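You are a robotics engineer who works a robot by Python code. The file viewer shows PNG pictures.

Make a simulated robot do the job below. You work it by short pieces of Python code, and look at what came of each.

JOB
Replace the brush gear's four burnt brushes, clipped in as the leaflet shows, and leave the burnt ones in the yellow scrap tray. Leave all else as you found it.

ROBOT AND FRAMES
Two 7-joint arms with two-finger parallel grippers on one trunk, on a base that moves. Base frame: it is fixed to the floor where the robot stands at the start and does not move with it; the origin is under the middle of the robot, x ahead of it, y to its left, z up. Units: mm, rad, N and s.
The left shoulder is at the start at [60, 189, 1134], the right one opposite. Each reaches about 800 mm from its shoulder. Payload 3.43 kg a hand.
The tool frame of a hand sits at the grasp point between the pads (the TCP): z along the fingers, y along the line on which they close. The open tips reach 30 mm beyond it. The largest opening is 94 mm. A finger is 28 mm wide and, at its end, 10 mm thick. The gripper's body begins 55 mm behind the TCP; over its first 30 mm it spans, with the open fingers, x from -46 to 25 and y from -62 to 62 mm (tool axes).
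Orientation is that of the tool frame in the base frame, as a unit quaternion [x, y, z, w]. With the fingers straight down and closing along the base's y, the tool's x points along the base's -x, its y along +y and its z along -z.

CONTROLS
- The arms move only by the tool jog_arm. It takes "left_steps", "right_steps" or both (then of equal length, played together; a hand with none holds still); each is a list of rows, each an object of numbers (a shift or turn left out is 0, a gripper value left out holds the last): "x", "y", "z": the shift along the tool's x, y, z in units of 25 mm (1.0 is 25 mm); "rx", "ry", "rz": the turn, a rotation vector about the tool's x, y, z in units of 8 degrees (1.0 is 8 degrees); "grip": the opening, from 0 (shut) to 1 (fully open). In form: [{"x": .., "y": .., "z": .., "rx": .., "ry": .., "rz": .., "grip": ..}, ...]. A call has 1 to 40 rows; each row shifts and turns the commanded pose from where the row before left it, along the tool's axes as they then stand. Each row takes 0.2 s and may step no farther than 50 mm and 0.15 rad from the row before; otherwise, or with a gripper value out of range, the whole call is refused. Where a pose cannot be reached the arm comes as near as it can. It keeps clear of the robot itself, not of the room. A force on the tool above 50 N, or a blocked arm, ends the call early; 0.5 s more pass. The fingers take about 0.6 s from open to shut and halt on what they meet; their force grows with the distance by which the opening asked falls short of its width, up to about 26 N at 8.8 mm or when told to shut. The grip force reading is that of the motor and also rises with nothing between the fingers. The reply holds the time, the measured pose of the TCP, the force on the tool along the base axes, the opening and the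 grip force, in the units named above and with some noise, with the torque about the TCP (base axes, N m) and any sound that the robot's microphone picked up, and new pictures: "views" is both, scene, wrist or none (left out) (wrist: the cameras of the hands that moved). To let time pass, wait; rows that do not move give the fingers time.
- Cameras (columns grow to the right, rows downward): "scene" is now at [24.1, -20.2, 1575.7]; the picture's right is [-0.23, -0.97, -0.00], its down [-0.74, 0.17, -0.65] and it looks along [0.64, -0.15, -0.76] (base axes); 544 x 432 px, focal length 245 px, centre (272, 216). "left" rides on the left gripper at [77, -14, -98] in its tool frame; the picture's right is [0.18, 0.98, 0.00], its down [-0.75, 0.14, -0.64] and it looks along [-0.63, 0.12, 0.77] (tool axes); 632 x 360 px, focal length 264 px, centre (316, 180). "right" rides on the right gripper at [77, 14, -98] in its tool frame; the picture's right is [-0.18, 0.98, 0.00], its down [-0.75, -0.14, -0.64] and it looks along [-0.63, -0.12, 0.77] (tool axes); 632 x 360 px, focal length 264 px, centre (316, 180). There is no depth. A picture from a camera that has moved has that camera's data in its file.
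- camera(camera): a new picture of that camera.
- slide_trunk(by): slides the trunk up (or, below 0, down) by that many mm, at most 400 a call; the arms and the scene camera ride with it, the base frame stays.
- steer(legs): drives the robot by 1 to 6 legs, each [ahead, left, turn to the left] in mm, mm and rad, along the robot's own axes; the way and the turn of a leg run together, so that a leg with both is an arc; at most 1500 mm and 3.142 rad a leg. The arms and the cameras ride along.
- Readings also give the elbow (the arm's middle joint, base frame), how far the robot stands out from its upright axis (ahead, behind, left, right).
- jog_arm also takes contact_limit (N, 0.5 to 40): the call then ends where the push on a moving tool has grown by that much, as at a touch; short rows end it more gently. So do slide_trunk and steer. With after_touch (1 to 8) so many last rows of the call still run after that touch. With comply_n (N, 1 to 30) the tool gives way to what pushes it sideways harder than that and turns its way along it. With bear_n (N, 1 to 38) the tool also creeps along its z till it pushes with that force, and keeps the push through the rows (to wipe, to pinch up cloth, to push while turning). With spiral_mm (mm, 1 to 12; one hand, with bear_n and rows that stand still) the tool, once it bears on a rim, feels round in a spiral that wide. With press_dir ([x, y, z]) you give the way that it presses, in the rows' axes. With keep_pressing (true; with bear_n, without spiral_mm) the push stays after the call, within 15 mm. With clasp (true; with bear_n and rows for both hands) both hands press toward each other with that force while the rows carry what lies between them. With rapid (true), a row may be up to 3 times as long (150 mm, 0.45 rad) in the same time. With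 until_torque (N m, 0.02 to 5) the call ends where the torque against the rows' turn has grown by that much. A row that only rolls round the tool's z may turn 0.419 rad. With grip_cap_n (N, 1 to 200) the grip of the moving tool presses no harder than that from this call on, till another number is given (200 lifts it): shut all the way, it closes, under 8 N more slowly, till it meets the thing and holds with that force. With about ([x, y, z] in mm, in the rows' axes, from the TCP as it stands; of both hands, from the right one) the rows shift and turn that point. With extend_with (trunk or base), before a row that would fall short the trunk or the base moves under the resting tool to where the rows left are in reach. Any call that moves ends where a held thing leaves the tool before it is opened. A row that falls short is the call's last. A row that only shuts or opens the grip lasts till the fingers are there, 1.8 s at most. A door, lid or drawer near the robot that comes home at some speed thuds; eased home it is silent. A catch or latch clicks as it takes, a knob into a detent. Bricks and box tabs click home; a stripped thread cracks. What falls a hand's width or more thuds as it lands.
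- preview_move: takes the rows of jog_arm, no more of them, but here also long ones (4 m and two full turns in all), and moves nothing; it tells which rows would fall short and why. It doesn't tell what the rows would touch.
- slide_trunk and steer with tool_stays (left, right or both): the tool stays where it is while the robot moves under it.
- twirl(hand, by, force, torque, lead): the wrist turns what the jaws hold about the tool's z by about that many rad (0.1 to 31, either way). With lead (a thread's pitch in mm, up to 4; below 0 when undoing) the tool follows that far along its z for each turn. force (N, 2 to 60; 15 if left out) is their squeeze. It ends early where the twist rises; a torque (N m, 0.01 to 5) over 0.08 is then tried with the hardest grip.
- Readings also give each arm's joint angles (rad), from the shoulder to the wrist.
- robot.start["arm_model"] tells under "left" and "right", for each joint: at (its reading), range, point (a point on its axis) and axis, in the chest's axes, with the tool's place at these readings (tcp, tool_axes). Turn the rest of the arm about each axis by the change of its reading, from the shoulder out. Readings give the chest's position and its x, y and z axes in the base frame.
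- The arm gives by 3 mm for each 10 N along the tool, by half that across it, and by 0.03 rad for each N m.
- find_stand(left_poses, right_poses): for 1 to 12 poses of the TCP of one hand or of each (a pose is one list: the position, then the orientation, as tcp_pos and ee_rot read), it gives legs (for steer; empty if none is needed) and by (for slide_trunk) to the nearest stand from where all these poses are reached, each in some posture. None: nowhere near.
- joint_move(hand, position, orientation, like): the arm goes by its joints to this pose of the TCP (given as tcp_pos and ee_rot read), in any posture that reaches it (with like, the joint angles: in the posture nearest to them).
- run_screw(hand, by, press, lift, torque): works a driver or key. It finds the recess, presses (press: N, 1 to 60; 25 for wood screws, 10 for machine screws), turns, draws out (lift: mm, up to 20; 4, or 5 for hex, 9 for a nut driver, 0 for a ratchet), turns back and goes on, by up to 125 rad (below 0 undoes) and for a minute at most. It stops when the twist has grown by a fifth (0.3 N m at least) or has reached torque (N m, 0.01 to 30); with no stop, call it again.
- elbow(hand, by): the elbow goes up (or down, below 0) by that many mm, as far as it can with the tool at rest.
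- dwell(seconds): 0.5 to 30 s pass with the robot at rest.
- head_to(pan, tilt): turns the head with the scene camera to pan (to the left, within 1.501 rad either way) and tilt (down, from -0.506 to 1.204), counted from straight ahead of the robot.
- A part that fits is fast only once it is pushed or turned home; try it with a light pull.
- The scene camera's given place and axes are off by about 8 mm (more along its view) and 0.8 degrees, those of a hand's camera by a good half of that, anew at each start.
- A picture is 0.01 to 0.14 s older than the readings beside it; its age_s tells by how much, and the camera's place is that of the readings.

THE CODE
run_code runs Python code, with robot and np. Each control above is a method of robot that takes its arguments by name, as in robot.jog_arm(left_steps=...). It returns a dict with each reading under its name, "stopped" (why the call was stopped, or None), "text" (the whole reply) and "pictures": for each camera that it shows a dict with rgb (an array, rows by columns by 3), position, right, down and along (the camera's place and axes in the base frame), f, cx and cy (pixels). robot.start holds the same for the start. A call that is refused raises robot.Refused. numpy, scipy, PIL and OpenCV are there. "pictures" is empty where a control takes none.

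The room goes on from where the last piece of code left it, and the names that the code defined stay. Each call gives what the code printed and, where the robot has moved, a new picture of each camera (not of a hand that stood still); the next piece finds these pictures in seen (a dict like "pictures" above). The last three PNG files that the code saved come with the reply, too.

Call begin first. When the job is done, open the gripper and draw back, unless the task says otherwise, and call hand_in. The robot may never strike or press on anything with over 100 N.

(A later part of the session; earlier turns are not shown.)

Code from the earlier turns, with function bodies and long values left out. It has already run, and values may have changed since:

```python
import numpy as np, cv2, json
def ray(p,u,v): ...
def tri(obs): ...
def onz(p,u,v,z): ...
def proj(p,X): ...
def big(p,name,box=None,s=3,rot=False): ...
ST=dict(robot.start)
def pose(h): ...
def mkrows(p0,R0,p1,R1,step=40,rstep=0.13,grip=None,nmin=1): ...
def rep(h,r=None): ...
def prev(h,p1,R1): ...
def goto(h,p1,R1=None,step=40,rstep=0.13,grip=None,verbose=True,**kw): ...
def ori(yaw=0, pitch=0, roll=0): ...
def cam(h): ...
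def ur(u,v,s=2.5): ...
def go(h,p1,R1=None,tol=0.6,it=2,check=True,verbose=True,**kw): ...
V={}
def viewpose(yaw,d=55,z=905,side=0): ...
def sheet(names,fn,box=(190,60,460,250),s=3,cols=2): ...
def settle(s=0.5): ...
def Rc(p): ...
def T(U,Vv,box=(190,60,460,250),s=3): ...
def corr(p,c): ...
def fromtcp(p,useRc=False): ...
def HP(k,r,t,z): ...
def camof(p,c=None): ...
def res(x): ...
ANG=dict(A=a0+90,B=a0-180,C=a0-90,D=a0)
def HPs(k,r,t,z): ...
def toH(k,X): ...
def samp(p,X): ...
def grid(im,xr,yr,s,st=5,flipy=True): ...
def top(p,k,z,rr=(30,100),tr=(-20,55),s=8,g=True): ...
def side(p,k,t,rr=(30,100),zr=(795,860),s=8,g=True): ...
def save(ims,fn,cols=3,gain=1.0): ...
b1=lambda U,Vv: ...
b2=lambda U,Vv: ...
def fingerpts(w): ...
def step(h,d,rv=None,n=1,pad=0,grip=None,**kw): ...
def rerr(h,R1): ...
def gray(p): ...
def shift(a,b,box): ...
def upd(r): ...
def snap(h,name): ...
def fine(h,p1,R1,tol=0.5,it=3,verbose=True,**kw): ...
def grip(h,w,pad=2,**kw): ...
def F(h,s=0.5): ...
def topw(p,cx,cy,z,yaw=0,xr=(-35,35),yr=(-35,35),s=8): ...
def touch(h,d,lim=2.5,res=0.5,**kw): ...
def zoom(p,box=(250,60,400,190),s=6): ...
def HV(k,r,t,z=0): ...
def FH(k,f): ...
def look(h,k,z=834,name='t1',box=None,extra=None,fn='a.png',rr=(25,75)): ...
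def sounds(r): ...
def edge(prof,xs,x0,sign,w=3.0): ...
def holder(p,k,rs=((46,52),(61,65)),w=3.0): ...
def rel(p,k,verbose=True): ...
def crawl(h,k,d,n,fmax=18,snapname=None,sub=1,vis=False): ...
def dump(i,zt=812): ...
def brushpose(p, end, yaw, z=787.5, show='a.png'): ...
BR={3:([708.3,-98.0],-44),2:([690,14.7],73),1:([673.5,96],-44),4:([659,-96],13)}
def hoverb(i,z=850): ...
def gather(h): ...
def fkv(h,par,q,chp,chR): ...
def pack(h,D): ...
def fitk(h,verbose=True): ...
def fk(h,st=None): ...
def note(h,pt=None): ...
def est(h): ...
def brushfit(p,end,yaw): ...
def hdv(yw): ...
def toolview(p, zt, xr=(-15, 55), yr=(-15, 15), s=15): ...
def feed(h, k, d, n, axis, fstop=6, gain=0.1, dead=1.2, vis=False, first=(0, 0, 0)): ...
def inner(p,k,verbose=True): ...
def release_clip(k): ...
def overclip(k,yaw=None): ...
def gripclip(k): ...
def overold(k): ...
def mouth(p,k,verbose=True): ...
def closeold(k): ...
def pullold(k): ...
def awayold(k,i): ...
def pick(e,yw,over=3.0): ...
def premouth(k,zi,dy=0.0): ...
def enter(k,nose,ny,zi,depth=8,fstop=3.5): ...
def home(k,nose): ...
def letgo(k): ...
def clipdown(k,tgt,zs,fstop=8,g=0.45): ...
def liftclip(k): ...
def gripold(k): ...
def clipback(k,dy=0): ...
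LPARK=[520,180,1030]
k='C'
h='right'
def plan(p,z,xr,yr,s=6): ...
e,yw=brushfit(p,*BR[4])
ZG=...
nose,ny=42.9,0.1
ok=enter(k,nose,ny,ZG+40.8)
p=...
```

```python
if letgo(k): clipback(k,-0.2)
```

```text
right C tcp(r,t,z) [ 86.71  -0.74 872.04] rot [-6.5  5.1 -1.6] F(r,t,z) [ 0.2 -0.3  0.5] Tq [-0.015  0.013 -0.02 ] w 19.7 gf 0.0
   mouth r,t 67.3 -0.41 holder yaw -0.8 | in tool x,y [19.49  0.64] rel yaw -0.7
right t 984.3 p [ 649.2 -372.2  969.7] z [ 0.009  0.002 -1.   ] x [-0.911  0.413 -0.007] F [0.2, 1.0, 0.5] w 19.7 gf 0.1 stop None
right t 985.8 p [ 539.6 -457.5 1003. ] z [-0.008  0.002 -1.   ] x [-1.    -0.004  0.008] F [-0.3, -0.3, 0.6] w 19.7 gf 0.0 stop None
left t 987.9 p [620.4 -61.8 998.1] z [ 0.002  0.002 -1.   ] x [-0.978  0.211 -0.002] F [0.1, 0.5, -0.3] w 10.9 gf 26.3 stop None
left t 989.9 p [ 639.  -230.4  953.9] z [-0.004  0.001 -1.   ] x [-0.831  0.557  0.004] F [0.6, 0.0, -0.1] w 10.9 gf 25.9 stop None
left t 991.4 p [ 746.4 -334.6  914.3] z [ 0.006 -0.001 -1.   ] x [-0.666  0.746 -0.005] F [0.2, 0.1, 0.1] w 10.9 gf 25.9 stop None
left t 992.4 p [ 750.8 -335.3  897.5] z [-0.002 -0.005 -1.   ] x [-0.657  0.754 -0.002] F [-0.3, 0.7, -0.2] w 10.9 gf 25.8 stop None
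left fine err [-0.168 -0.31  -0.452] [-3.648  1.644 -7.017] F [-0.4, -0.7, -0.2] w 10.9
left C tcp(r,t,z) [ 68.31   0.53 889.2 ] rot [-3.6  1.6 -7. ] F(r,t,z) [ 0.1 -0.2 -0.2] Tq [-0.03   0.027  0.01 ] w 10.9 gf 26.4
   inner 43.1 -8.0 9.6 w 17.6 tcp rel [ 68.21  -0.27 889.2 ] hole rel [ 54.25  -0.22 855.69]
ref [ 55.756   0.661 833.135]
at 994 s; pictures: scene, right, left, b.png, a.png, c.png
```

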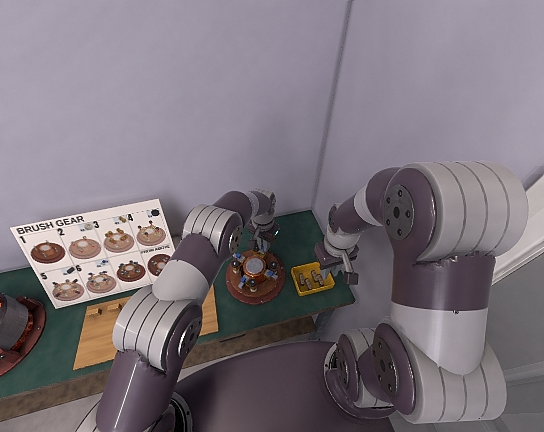

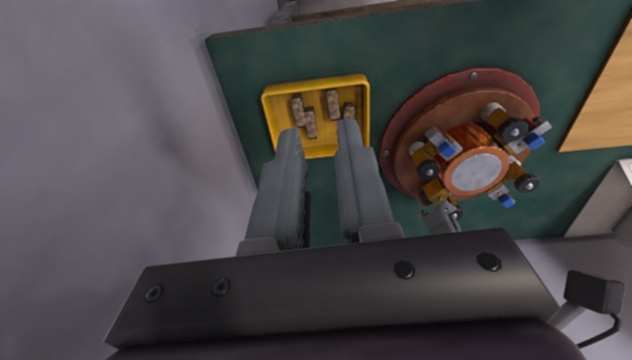

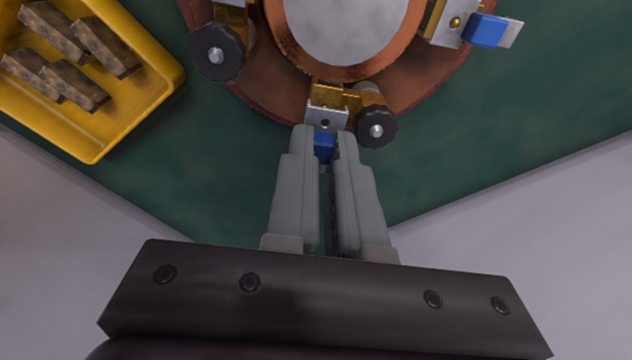

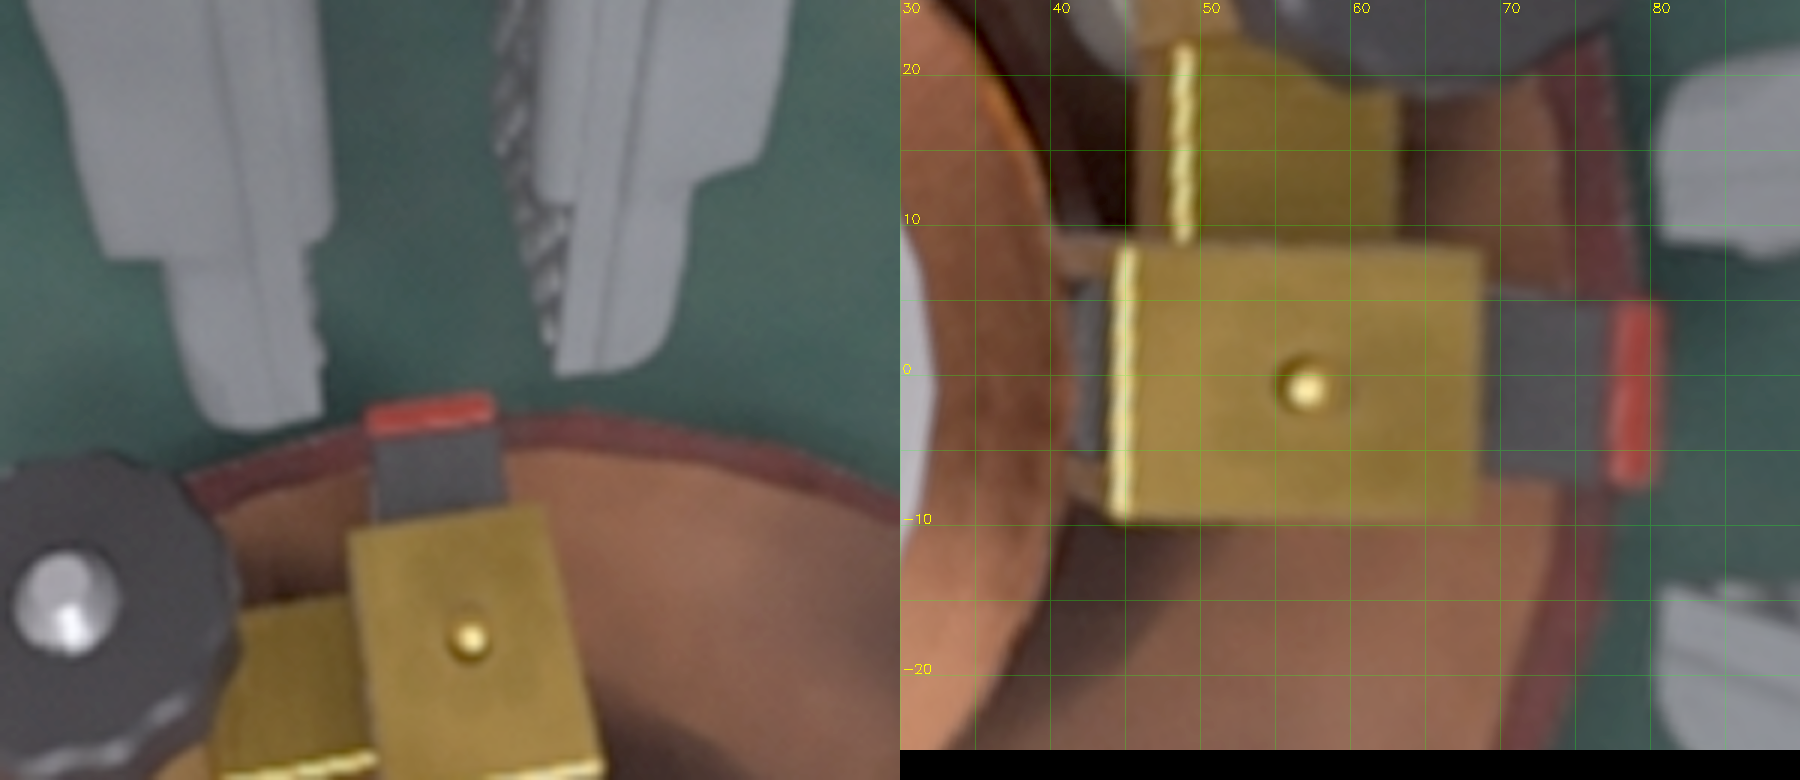

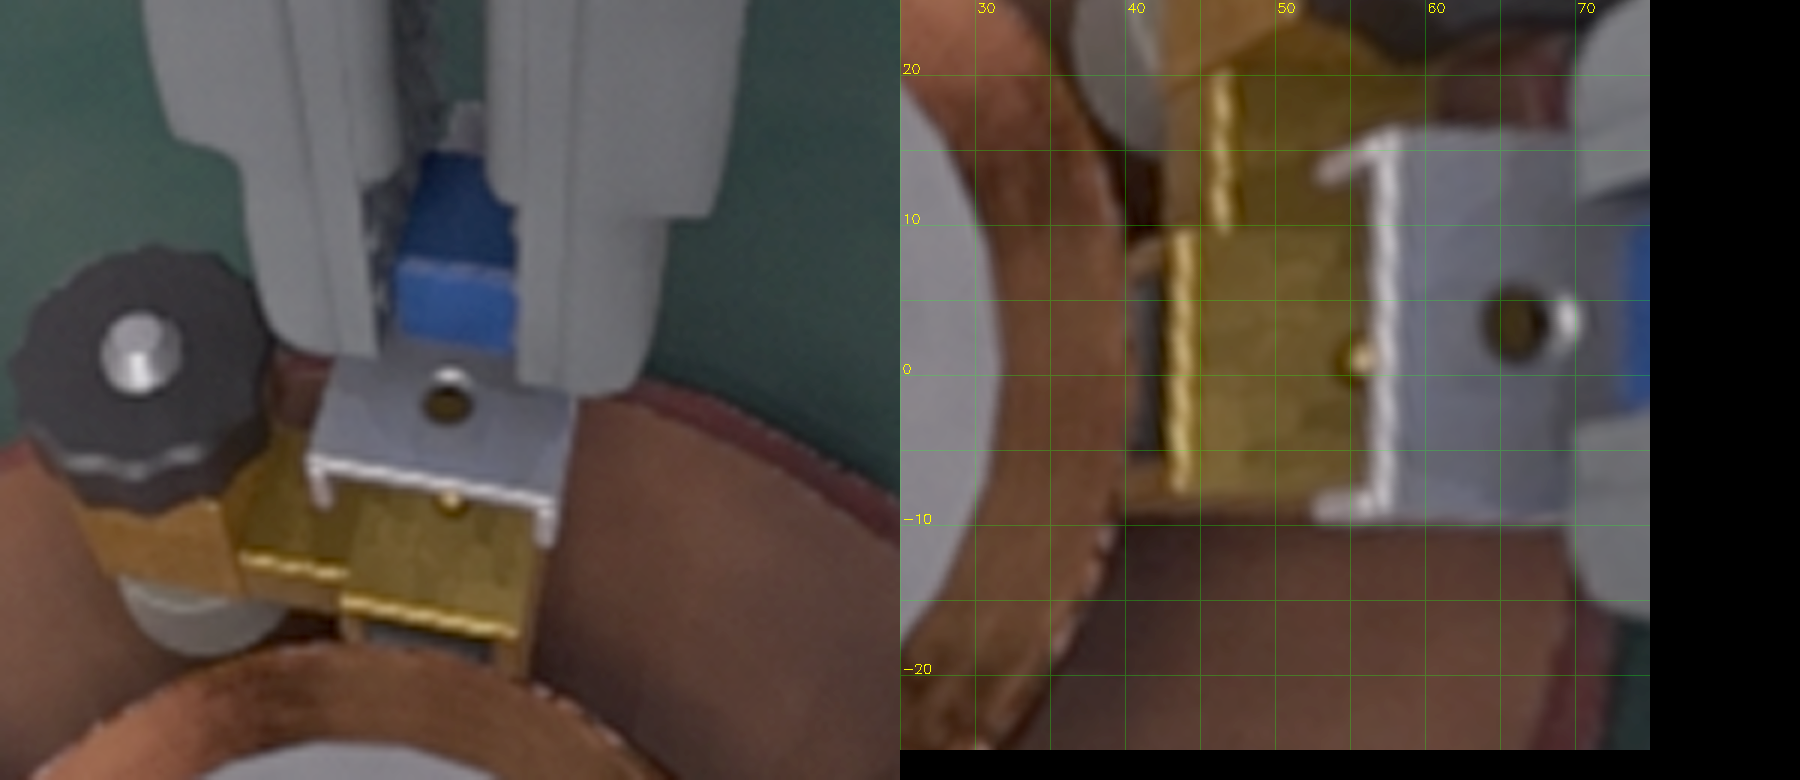

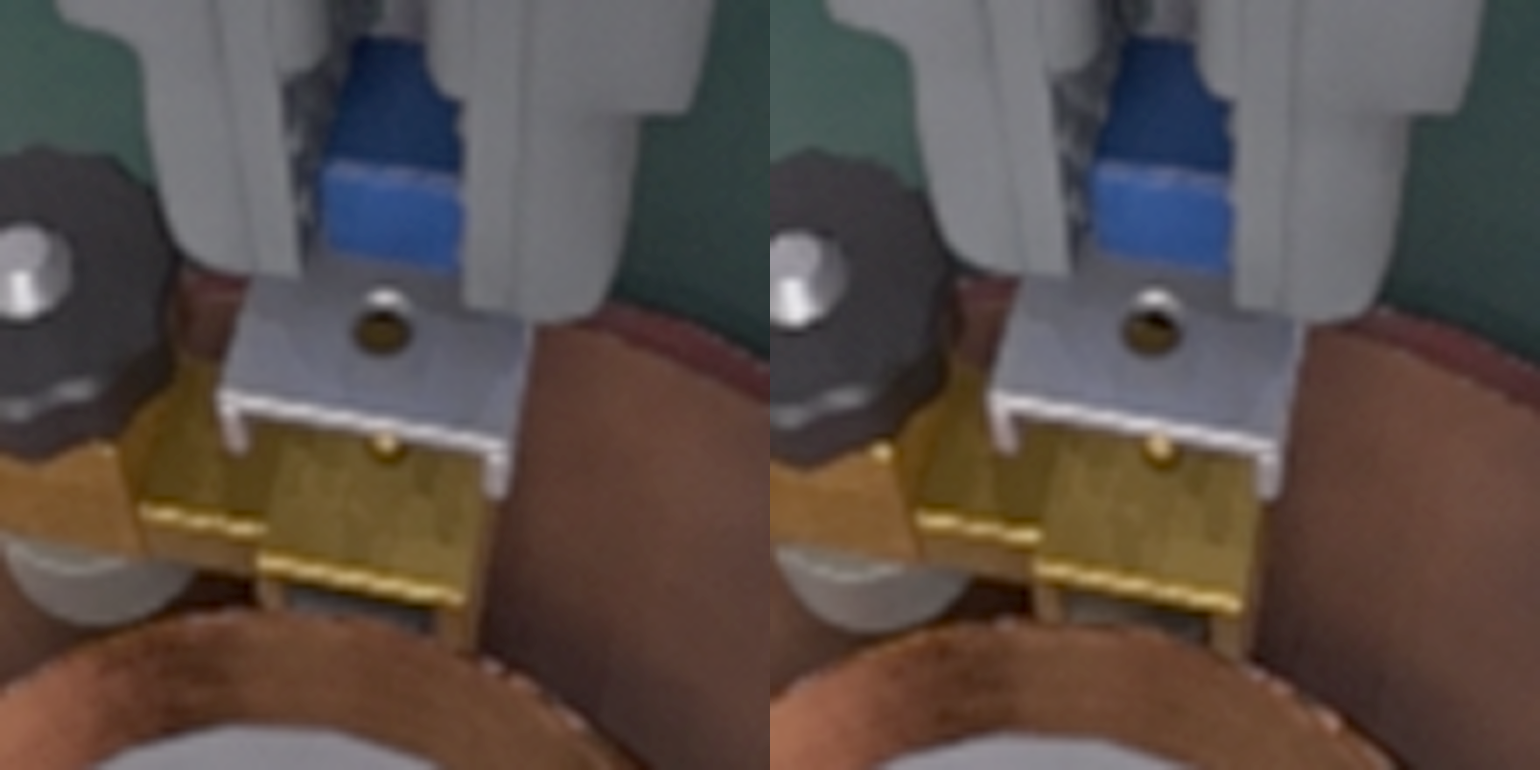

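```python
keys=[q for q in V if q.startswith('C_') and not any(s in q for s in('old','new'))];print(keys)
from scipy.ndimage import gaussian_filter
def inner2(p,k,verbose=True,ret=False):
    s=10;rr=np.arange(36,56,1/s);tt=np.arange(-16,16,1/s);r,t=np.meshgrid(rr,tt)
    im=samp(p,HPs(k,r,t,832)).astype(float);Yb=im[...,1]-0.6*im[...,2];Yb=np.minimum(Yb,im[...,0]-im[...,2])
    pr=Yb[np.abs(tt)<4].mean(0);ri=edge(pr,rr,43,1,3.5)
    L=im[...,:2].mean(-1)
    pt=L[:,(rr>ri+0.2)&(rr<ri+1.4)].mean(1);t1,t2=edge(pt,tt,-8.5,1,2.8),edge(pt,tt,9.3,-1,2.8)
    tc=(t1+t2)/2
    M=HP(k,ri,tc,832);d=toH(k,p['tcp'])-toH(k,M)+[43,0,0];d[2]=p['tcp'][2]
    Hh=toH(k,p['tcp']+p['R'].apply([14,0,33.5]))-toH(k,M)+[43,0,832]
    if verbose:print('   inner',round(ri,1),round(t1,1),round(t2,1),'w',round(t2-t1,1),'tcp rel',d.round(2),'hole rel',Hh.round(2))
    return Hh
ims=[]
for q in keys+['t1']:
    try:
        print(q);inner2(V[q],k);ims.append(top(V[q],k,832,rr=(35,65),tr=(-16,16),s=12))
    except Exception as ex:print(ex)
save(ims,'a.png',cols=5,gain=1.5)
```

```text
['C_grip', 'C_up0', 'C_up1', 'C_up2', 'C_up3', 'C_up4', 'C_up5', 'C_up6', 'C_up7', 'C_up8', 'C_up9', 'C_up10', 'C_off', 'C_r_above']
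C_grip
   inner 42.4 -8.4 8.7 w 17.1 tcp rel [ 69.63   0.04 866.69] hole rel [ 55.76   0.16 833.14]
C_up0
   inner 42.2 -8.4 8.7 w 17.1 tcp rel [ 69.51   0.14 866.91] hole rel [ 55.63   0.17 833.37]
C_up1
   inner 42.2 -7.9 9.2 w 17.1 tcp rel [ 69.58   0.08 866.8 ] hole rel [ 55.74   0.12 833.23]
C_up2
   inner 43.5 -7.5 9.8 w 17.3 tcp rel [ 69.29   0.16 871.71] hole rel [ 55.43   0.3  838.15]
C_up3
   inner 43.7 -7.9 9.4 w 17.3 tcp rel [ 68.95   0.3  872.42] hole rel [ 55.07   0.38 838.87]
C_up4
   inner 43.4 -7.6 9.6 w 17.2 tcp rel [ 68.8    0.68 872.87] hole rel [ 54.94   0.74 839.31]
C_up5
   inner 42.6 -8.1 9.0 w 17.1 tcp rel [ 69.27   0.26 873.44] hole rel [ 55.41   0.38 839.88]
C_up6
   inner 43.1 -8.3 8.7 w 17.0 tcp rel [ 68.52   0.08 874.21] hole rel [ 54.65   0.21 840.65]
C_up7
   inner 43.9 -8.9 8.4 w 17.3 tcp rel [ 68.31  -0.22 878.87] hole rel [ 54.44  -0.09 845.31]
C_up8
   inner 42.8 -8.8 8.3 w 17.1 tcp rel [ 68.66  -0.39 880.7 ] hole rel [ 54.79  -0.29 847.15]
C_up9
   inner 44.1 -8.6 8.8 w 17.4 tcp rel [ 67.79  -1.23 885.4 ] hole rel [ 53.92  -1.13 851.85]
C_up10
   inner 43.9 -8.4 8.9 w 17.3 tcp rel [ 68.17   0.11 890.06] hole rel [ 54.32   0.22 856.49]
C_off
   inner 44.0 -8.4 9.0 w 17.4 tcp rel [ 68.07   0.06 890.05] hole rel [ 54.22   0.17 856.49]
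C_r_above
   inner 44.3 -8.7 8.9 w 17.6 tcp rel [ 82.08  -0.48 871.68] hole rel [ 68.23  -0.3  838.12]
t1
   inner 43.1 -7.8 9.5 w 17.3 tcp rel [ 68.21  -0.32 889.2 ] hole rel [ 54.25  -0.27 855.69]
at 994 s; pictures: a.png
```

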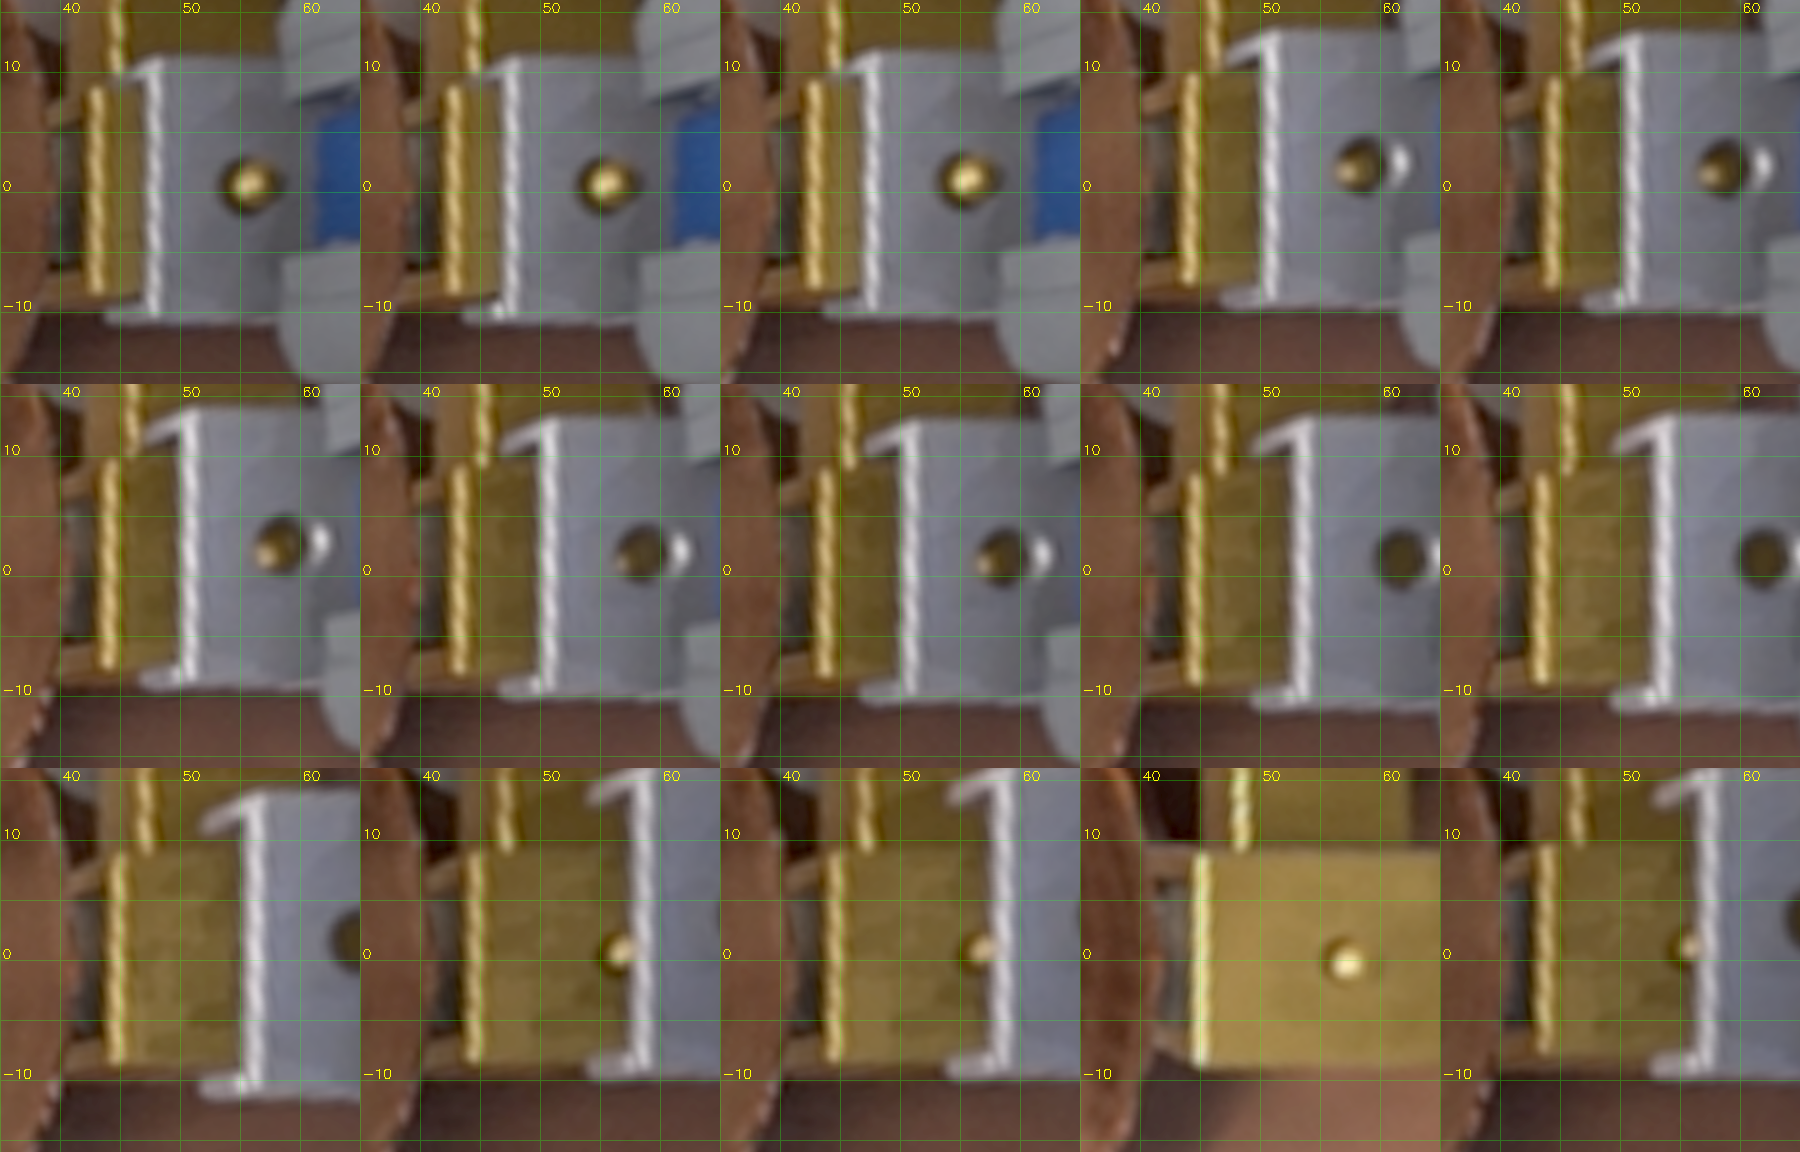

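```python
inner_old=inner;inner=inner2
h='left'
res=clipdown(k,(55.45,0.2),[3,3,2,2,2]+[1]*19,fstop=10);print(res)
p=look(h,k,z=834,rr=(35,85))
```

```text
hole [ 56.1  -0.4 852.6] F [-0.3 -0.2 -0.7] Tq [-0.007 -0.007 -0.02 ] w 10.9
hole [ 55.   -0.2 849. ] F [ 0.  -0.6  0.3] Tq [ 0.    0.   -0.01] w 10.9
hole [ 55.5  -0.5 846.8] F [-0.  -0.8  0.1] Tq [ 0.008 -0.021  0.   ] w 10.9
hole [ 54.7   0.6 844.7] F [ 0.4 -0.3 -1. ] Tq [-0.014 -0.001  0.   ] w 10.9
hole [ 55.    0.4 842.6] F [-0.5  0.8 -1. ] Tq [-0.007 -0.007  0.03 ] w 10.9
hole [ 54.9   0.4 843. ] F [-0.6 -0.2 -0.2] Tq [-0.014 -0.001  0.02 ] w 10.9
hole [ 55.5  -0.1 841.6] F [-0.1  0.5  0.2] Tq [-0.02  -0.022 -0.01 ] w 10.9
hole [ 55.3   0.8 840.2] F [ 0.6  0.1 -0.1] Tq [-0.02  -0.022  0.02 ] w 10.9
hole [ 56.4   0.4 839.2] F [-0.2 -0.6  0.5] Tq [-0.022  0.006 -0.01 ] w 10.9
hole [ 56.4   0.5 839.2] F [-0.4 -0.9 -0.3] Tq [-0.033 -0.037  0.   ] w 10.9
hole [ 55.4   0.3 838.3] F [1.1 0.1 0.1] Tq [0.007 0.007 0.03 ] w 10.9
hole [ 55.5   0.3 836. ] F [-0.5 -0.9 -0.2] Tq [-0.061 -0.039 -0.02 ] w 10.9
hole [ 55.4   0.5 834.8] F [ 0.3 -2.3 -0.1] Tq [-0.081 -0.061 -0.02 ] w 10.9
hole [ 55.5   0.4 833.4] F [ 0.6 -1.2 -0.1] Tq [-0.007  0.007 -0.01 ] w 10.9
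  >> heard: snap
hole [ 55.5   0.  833.6] F [-0.5 -2.5  3.5] Tq [ 0.037 -0.019  0.04 ] w 10.9
snap
left C tcp(r,t,z) [ 69.84   0.56 867.2 ] rot [-3.6  1.6 -4.4] F(r,t,z) [ 0.1 -2.3  3.1] Tq [ 0.015 -0.013  0.03 ] w 10.9 gf 26.0
at 1013 s; pictures: scene, left, a.png
```

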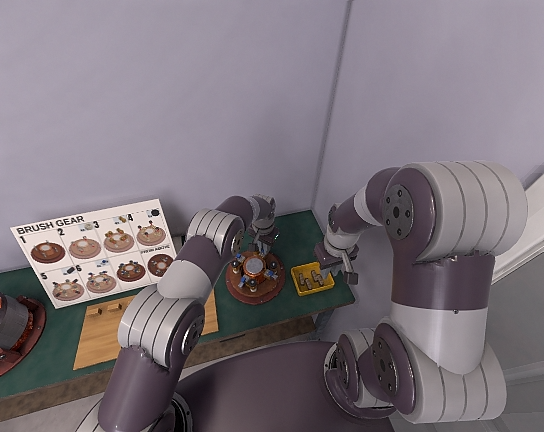

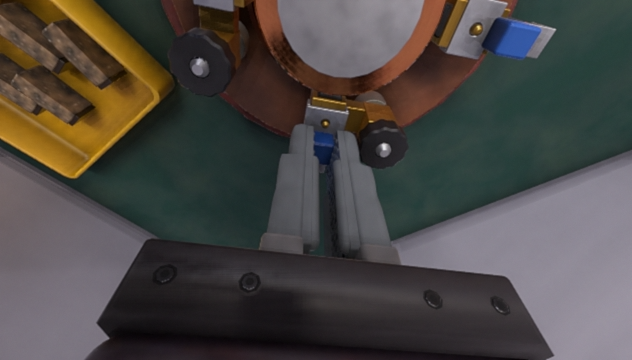

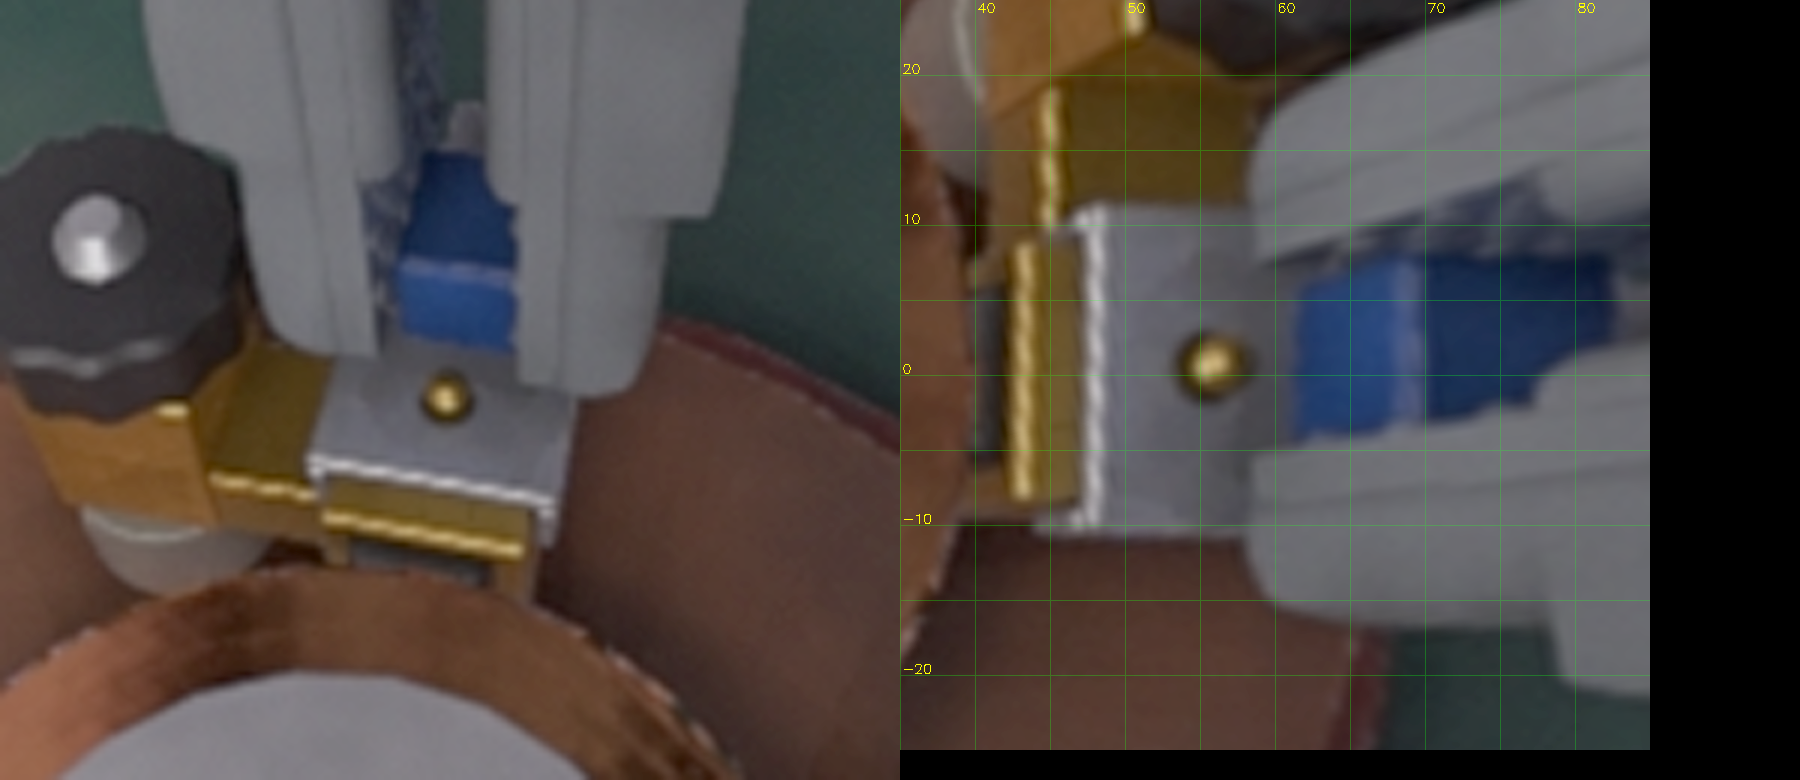

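```python
p=release_clip(k)
```

```text
pressed [-0.3 -0.4  3.7]
   inner 43.2 -8.3 8.8 w 17.1 tcp rel [ 69.46  -0.04 867.12] hole rel [ 55.54   0.04 833.59]
[0.9 2.4 2.9]
[ 0.4 -0.3 -0.8]
left C tcp(r,t,z) [ 68.53   0.38 907.82] rot [ 1.  -2.6  4.6] F(r,t,z) [-0.   0.4 -0.2] Tq [-0.022  0.006  0.04 ] w 15.0 gf 0.0
at 1024 s; pictures: scene, left, b.png
```

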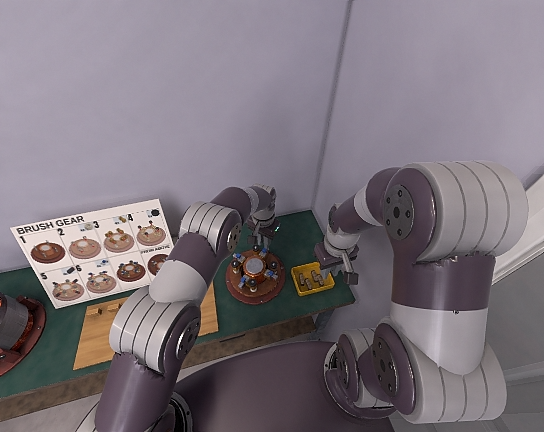

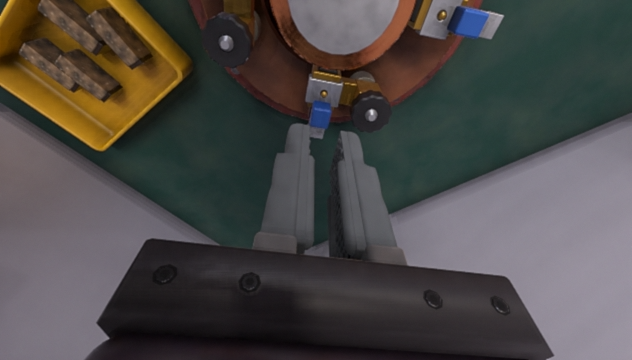

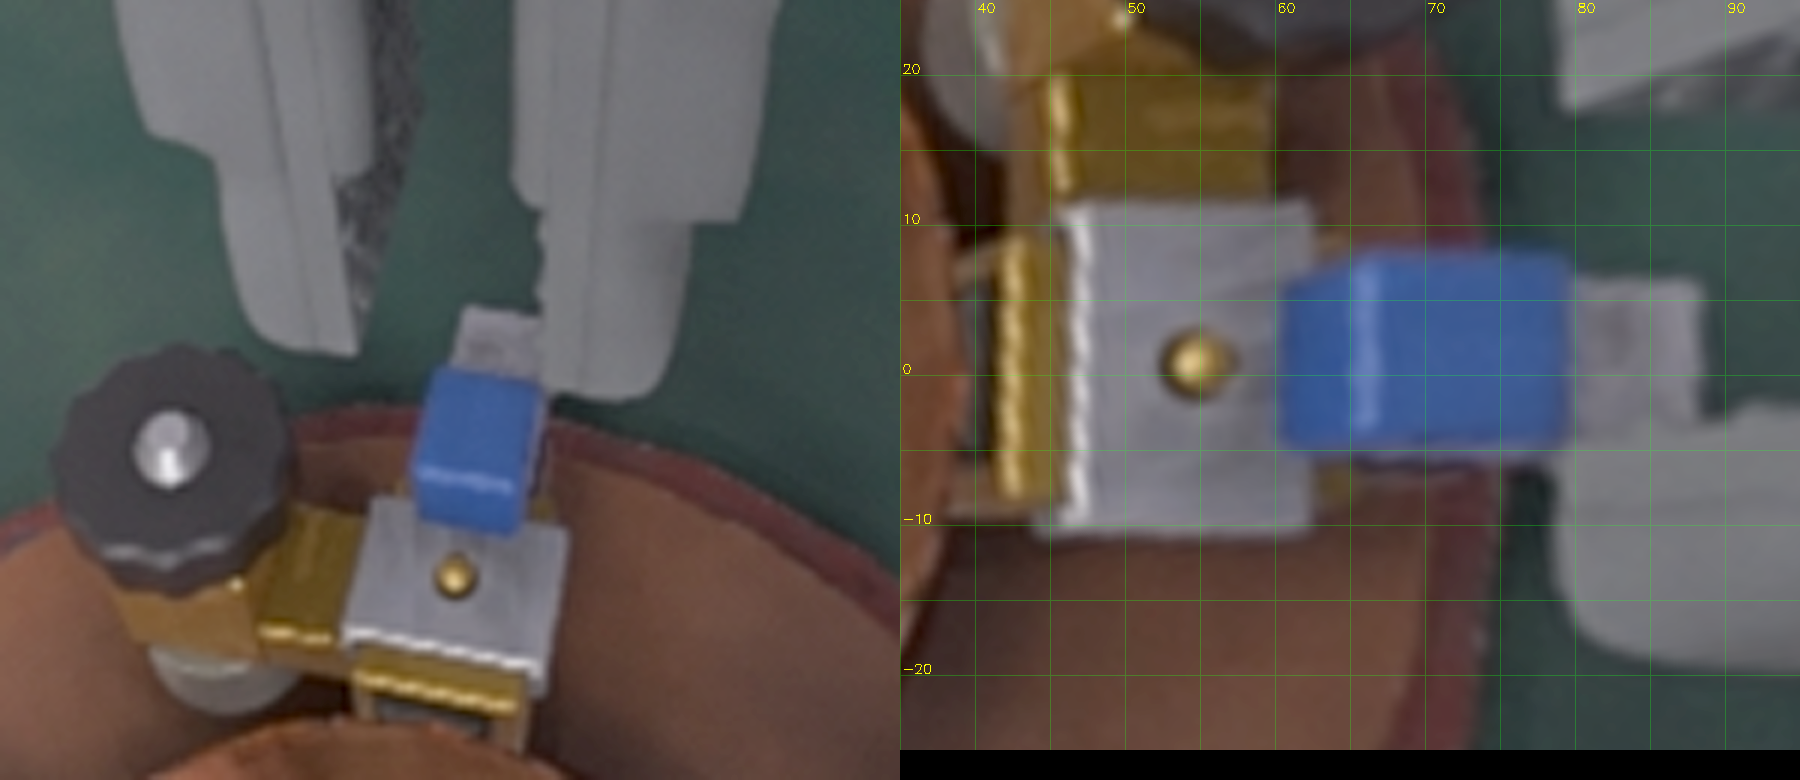

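```python
go('left',[700,-290,925],ori(-42),it=0)
go('left',[640,-230,950],ori(ANG[k]*0.7),it=0,grip=0.6)
go('left',[620,-60,1000],ori(ANG[k]/4),it=0)
go('left',LPARK,ori(0),it=0,grip=1.0)
print(list(V.keys()))
```

```text
left t 1024.5 p [ 700.4 -290.1  921.9] z [-0.003 -0.001 -1.   ] x [-0.74   0.673  0.001] F [-0.7, 0.1, 0.6] w 15.0 gf 0.1 stop None
left t 1025.6 p [ 640.4 -227.6  952.2] z [-0.003 -0.003 -1.   ] x [-0.829  0.559  0.001] F [0.6, -0.1, -0.4] w 56.4 gf 0.1 stop None
left t 1027.1 p [618.5 -62.2 999.9] z [ 0.002  0.004 -1.   ] x [-0.978  0.209 -0.002] F [-0.5, 0.4, -0.3] w 56.4 gf 0.1 stop None
left t 1029.0 p [ 521.   177.9 1029.3] z [ 0.002 -0.006 -1.   ] x [-1.    -0.    -0.002] F [0.1, -0.4, 1.0] w 94.0 gf 0.0 stop None
['a0', 'base', 'r0', 'r-45', 'r-90', 'r-135', 'rh-60', 'rh20', 'r45', 'r90', 'r135', 'rh110', 'lh-20', 'l-48', 'l-93', 'l-138', 'l-3', 'l42', 'l87', 'lsideB', 'lsideB2', 't0', 't1', 'br1', 'br2', 'br3', 't2', 'tray', 'D_grip', 'D_up0', 'D_up1', 'D_up2', 'D_up3', 'D_up4', 'D_up5', 'D_up6', 'D_ref7', 'D_upb0', 'D_upb1', 'D_upb2', 'D_upb3', 'D_upb4', 'D_park', 'D_r_above', 'D_old', 'v0', 'v1', 'v2', 'v3', 'v4', 'v5', 'D_oldout', 'D_empty', 'tray2', 'tray0', 'hb', 'g0', 'g1', 'v', 'D_new', 'D_done', 'A_grip', 'A_up0', 'A_up1', 'A_up2', 'A_up3', 'A_up4', 'A_up5', 'A_up6', 'A_up7', 'A_up8', 'A_up9', 'A_up10', 'A_off', 'A_r_above', 'A_old', 'A_oldout', 'tray1', 'A_new', 'A_done', 'B_grip', 'B_up0', 'B_up1', 'B_up2', 'B_up3', 'B_up4', 'B_up5', 'B_up6', 'B_up7', 'B_up8', 'B_up9', 'B_up10', 'B_off', 'B_r_above', 'B_old', 'B_oldout', 'B_new', 'B_done', 'C_grip', 'C_up0', 'C_up1', 'C_up2', 'C_up3', 'C_up4', 'C_up5', 'C_up6', 'C_up7', 'C_up8', 'C_up9', 'C_up10', 'C_off', 'C_r_above', 'C_old', 'C_oldout', 'tr3', 'tr3b', 'tray3', 'C_new', 'C_done']
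at 1029 s; pictures: scene, left
```

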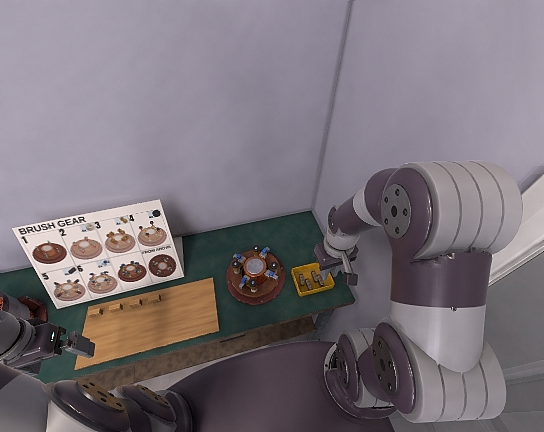

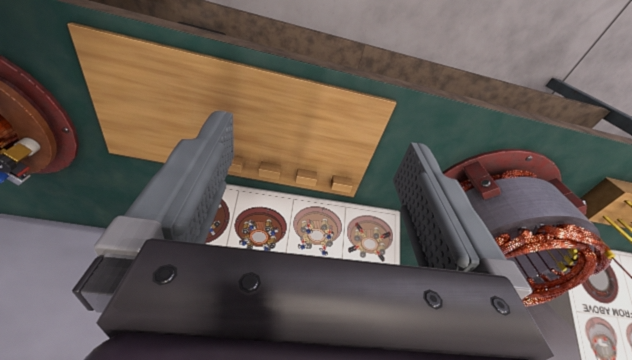

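```python
h='right'
go(h,[600,-380,980],ori(0),it=0,grip=1.0)
P_,Q_=viewpose(0,d=55,z=935);go(h,P_,Q_,it=0);settle();snap(h,'f0')
P_,Q_=viewpose(-60,d=55,z=935);go(h,P_,Q_,it=0);settle();snap(h,'f1')
P_,Q_=viewpose(0,d=55,z=945);go(h,P_,Q_,it=0)
P_,Q_=viewpose(60,d=55,z=935);go(h,P_,Q_,it=0);settle();snap(h,'f2')
sheet(['f0','r0','f1','f2'],'a.png')
big(V['rh20'],'b.png',s=2.5,rot=True)
```

```text
right t 1030.1 p [ 601.  -378.6  977.7] z [-0.002 -0.006 -1.   ] x [-1.    -0.004  0.002] F [1.2, 0.1, 0.1] w 93.9 gf 0.0 stop None
right t 1031.1 p [ 646.7 -289.1  937.9] z [-0.002 -0.004 -1.   ] x [-1.     0.006  0.002] F [0.5, 0.9, 0.1] w 93.9 gf 0.0 stop None
right t 1033.9 p [ 677.6 -232.1  935. ] z [ 0.001 -0.003 -1.   ] x [-0.496  0.868 -0.003] F [-0.5, 0.0, -0.6] w 93.9 gf 0.0 stop None
right t 1036.6 p [ 645.8 -284.9  945.9] z [ 0.006  0.01  -1.   ] x [-1.    -0.004 -0.006] F [-0.7, 0.1, 0.0] w 93.9 gf 0.0 stop None
right t 1038.9 p [ 676.8 -332.4  934.2] z [-0.004 -0.005 -1.   ] x [-0.498 -0.867  0.006] F [0.8, -0.4, -0.4] w 93.9 gf 0.0 stop None
at 1039 s; pictures: scene, right, a.png, b.png
```

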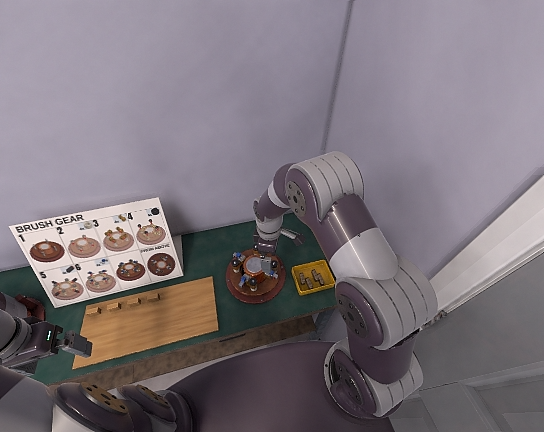

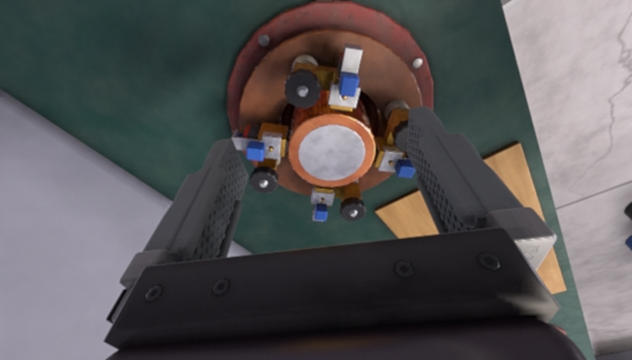

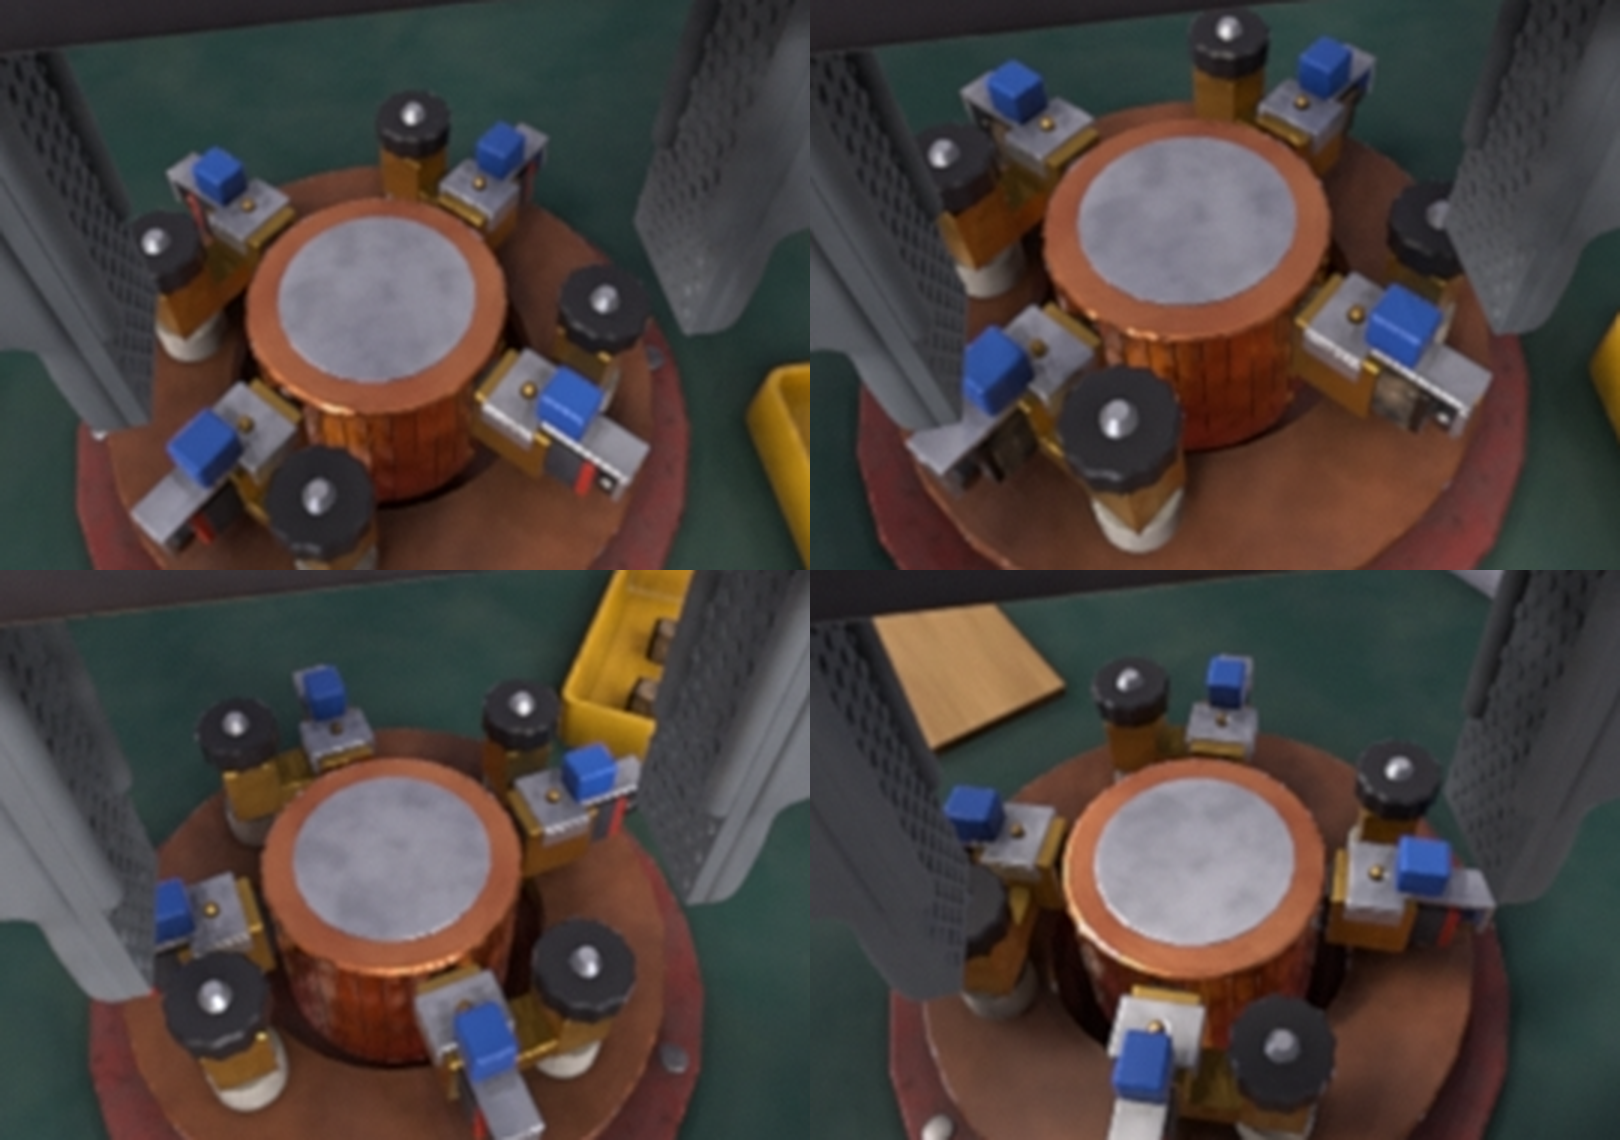

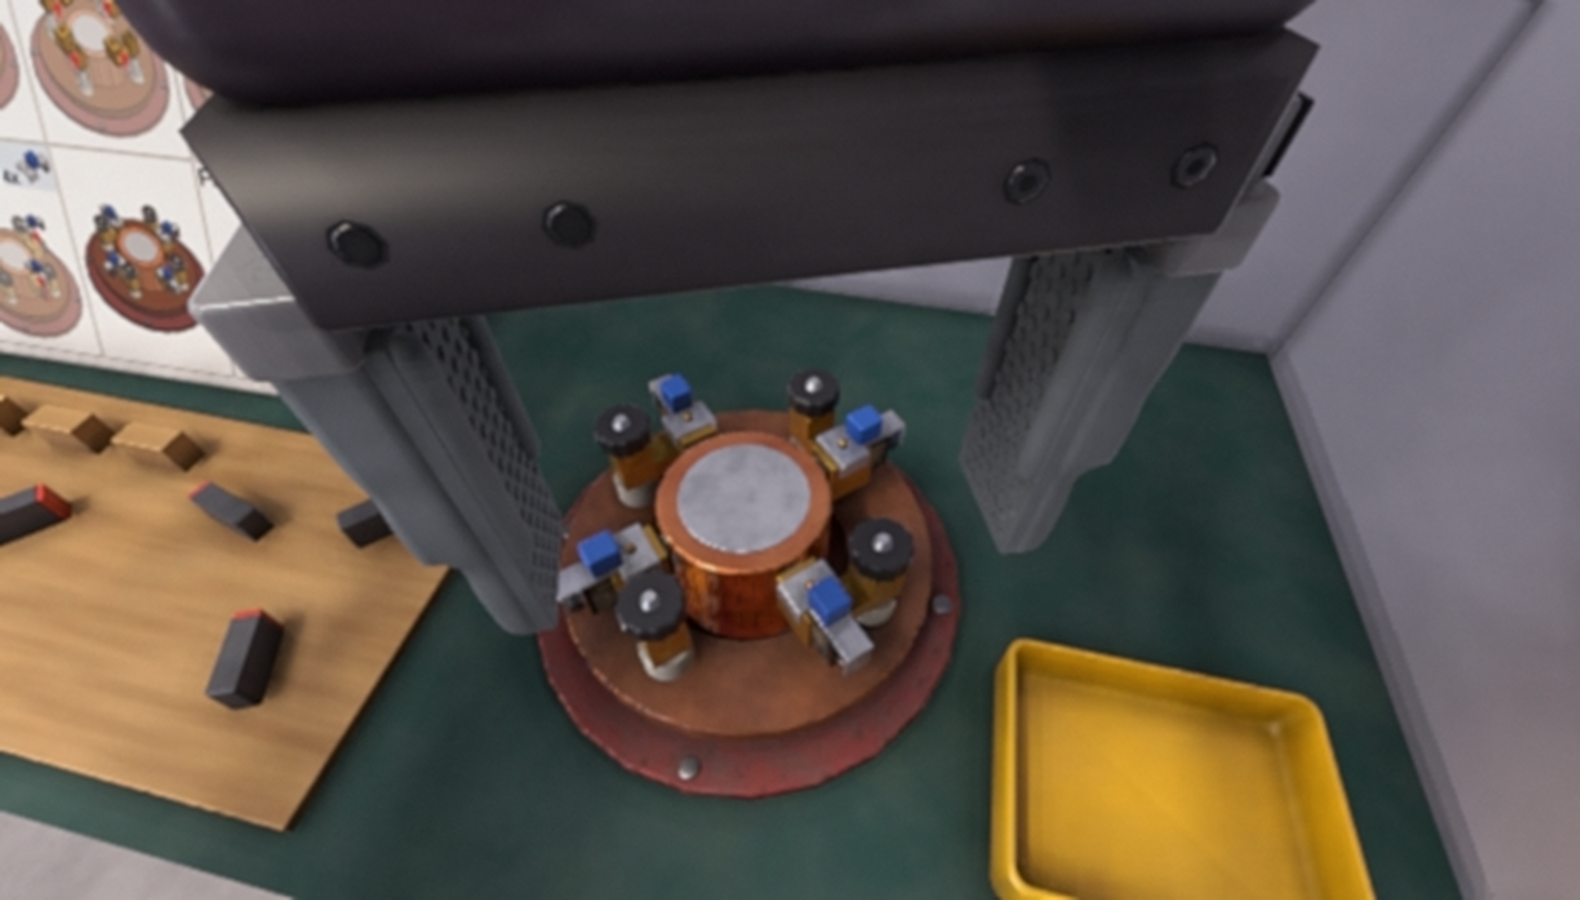

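```python
go(h,[645,-300,975],ori(20),it=0)
go(h,[590,-380,1000],ori(0),it=0)
go(h,[530,-420,1020],ori(0),it=0,grip=1.0)
r=upd(robot.dwell(seconds=2));sounds(r)
p=snap(h,'final');big(p,'a.png',box=(150,20,600,280),s=3.5,rot=True)
s=robot.camera(camera='scene')['pictures']['scene'];big(s,'b.png',box=(0,180,380,390),s=4)
print(ST['left_grip_width'],ST['right_grip_width'],pose('left')[0],pose('right')[0])
```

```text
right t 1040.9 p [ 646.  -297.7  977.2] z [ 0.003 -0.004 -1.   ] x [-0.941 -0.337 -0.001] F [-0.1, 0.0, -0.4] w 93.9 gf 0.1 stop None
right t 1041.9 p [ 590.9 -385.2  997. ] z [ 0.002  0.01  -1.   ] x [-1.    -0.006 -0.002] F [-0.4, 0.6, 0.4] w 93.9 gf 0.1 stop None
right t 1043.4 p [ 529.8 -417.1 1019.3] z [-0.002 -0.006 -1.   ] x [-1.     0.004  0.002] F [0.2, -0.2, 1.3] w 93.9 gf 0.0 stop None
94.0 93.9 [ 520.1  177.5 1030. ] [ 529.7 -417.1 1019.1]
at 1045 s; pictures: scene, right, a.png, b.png
```

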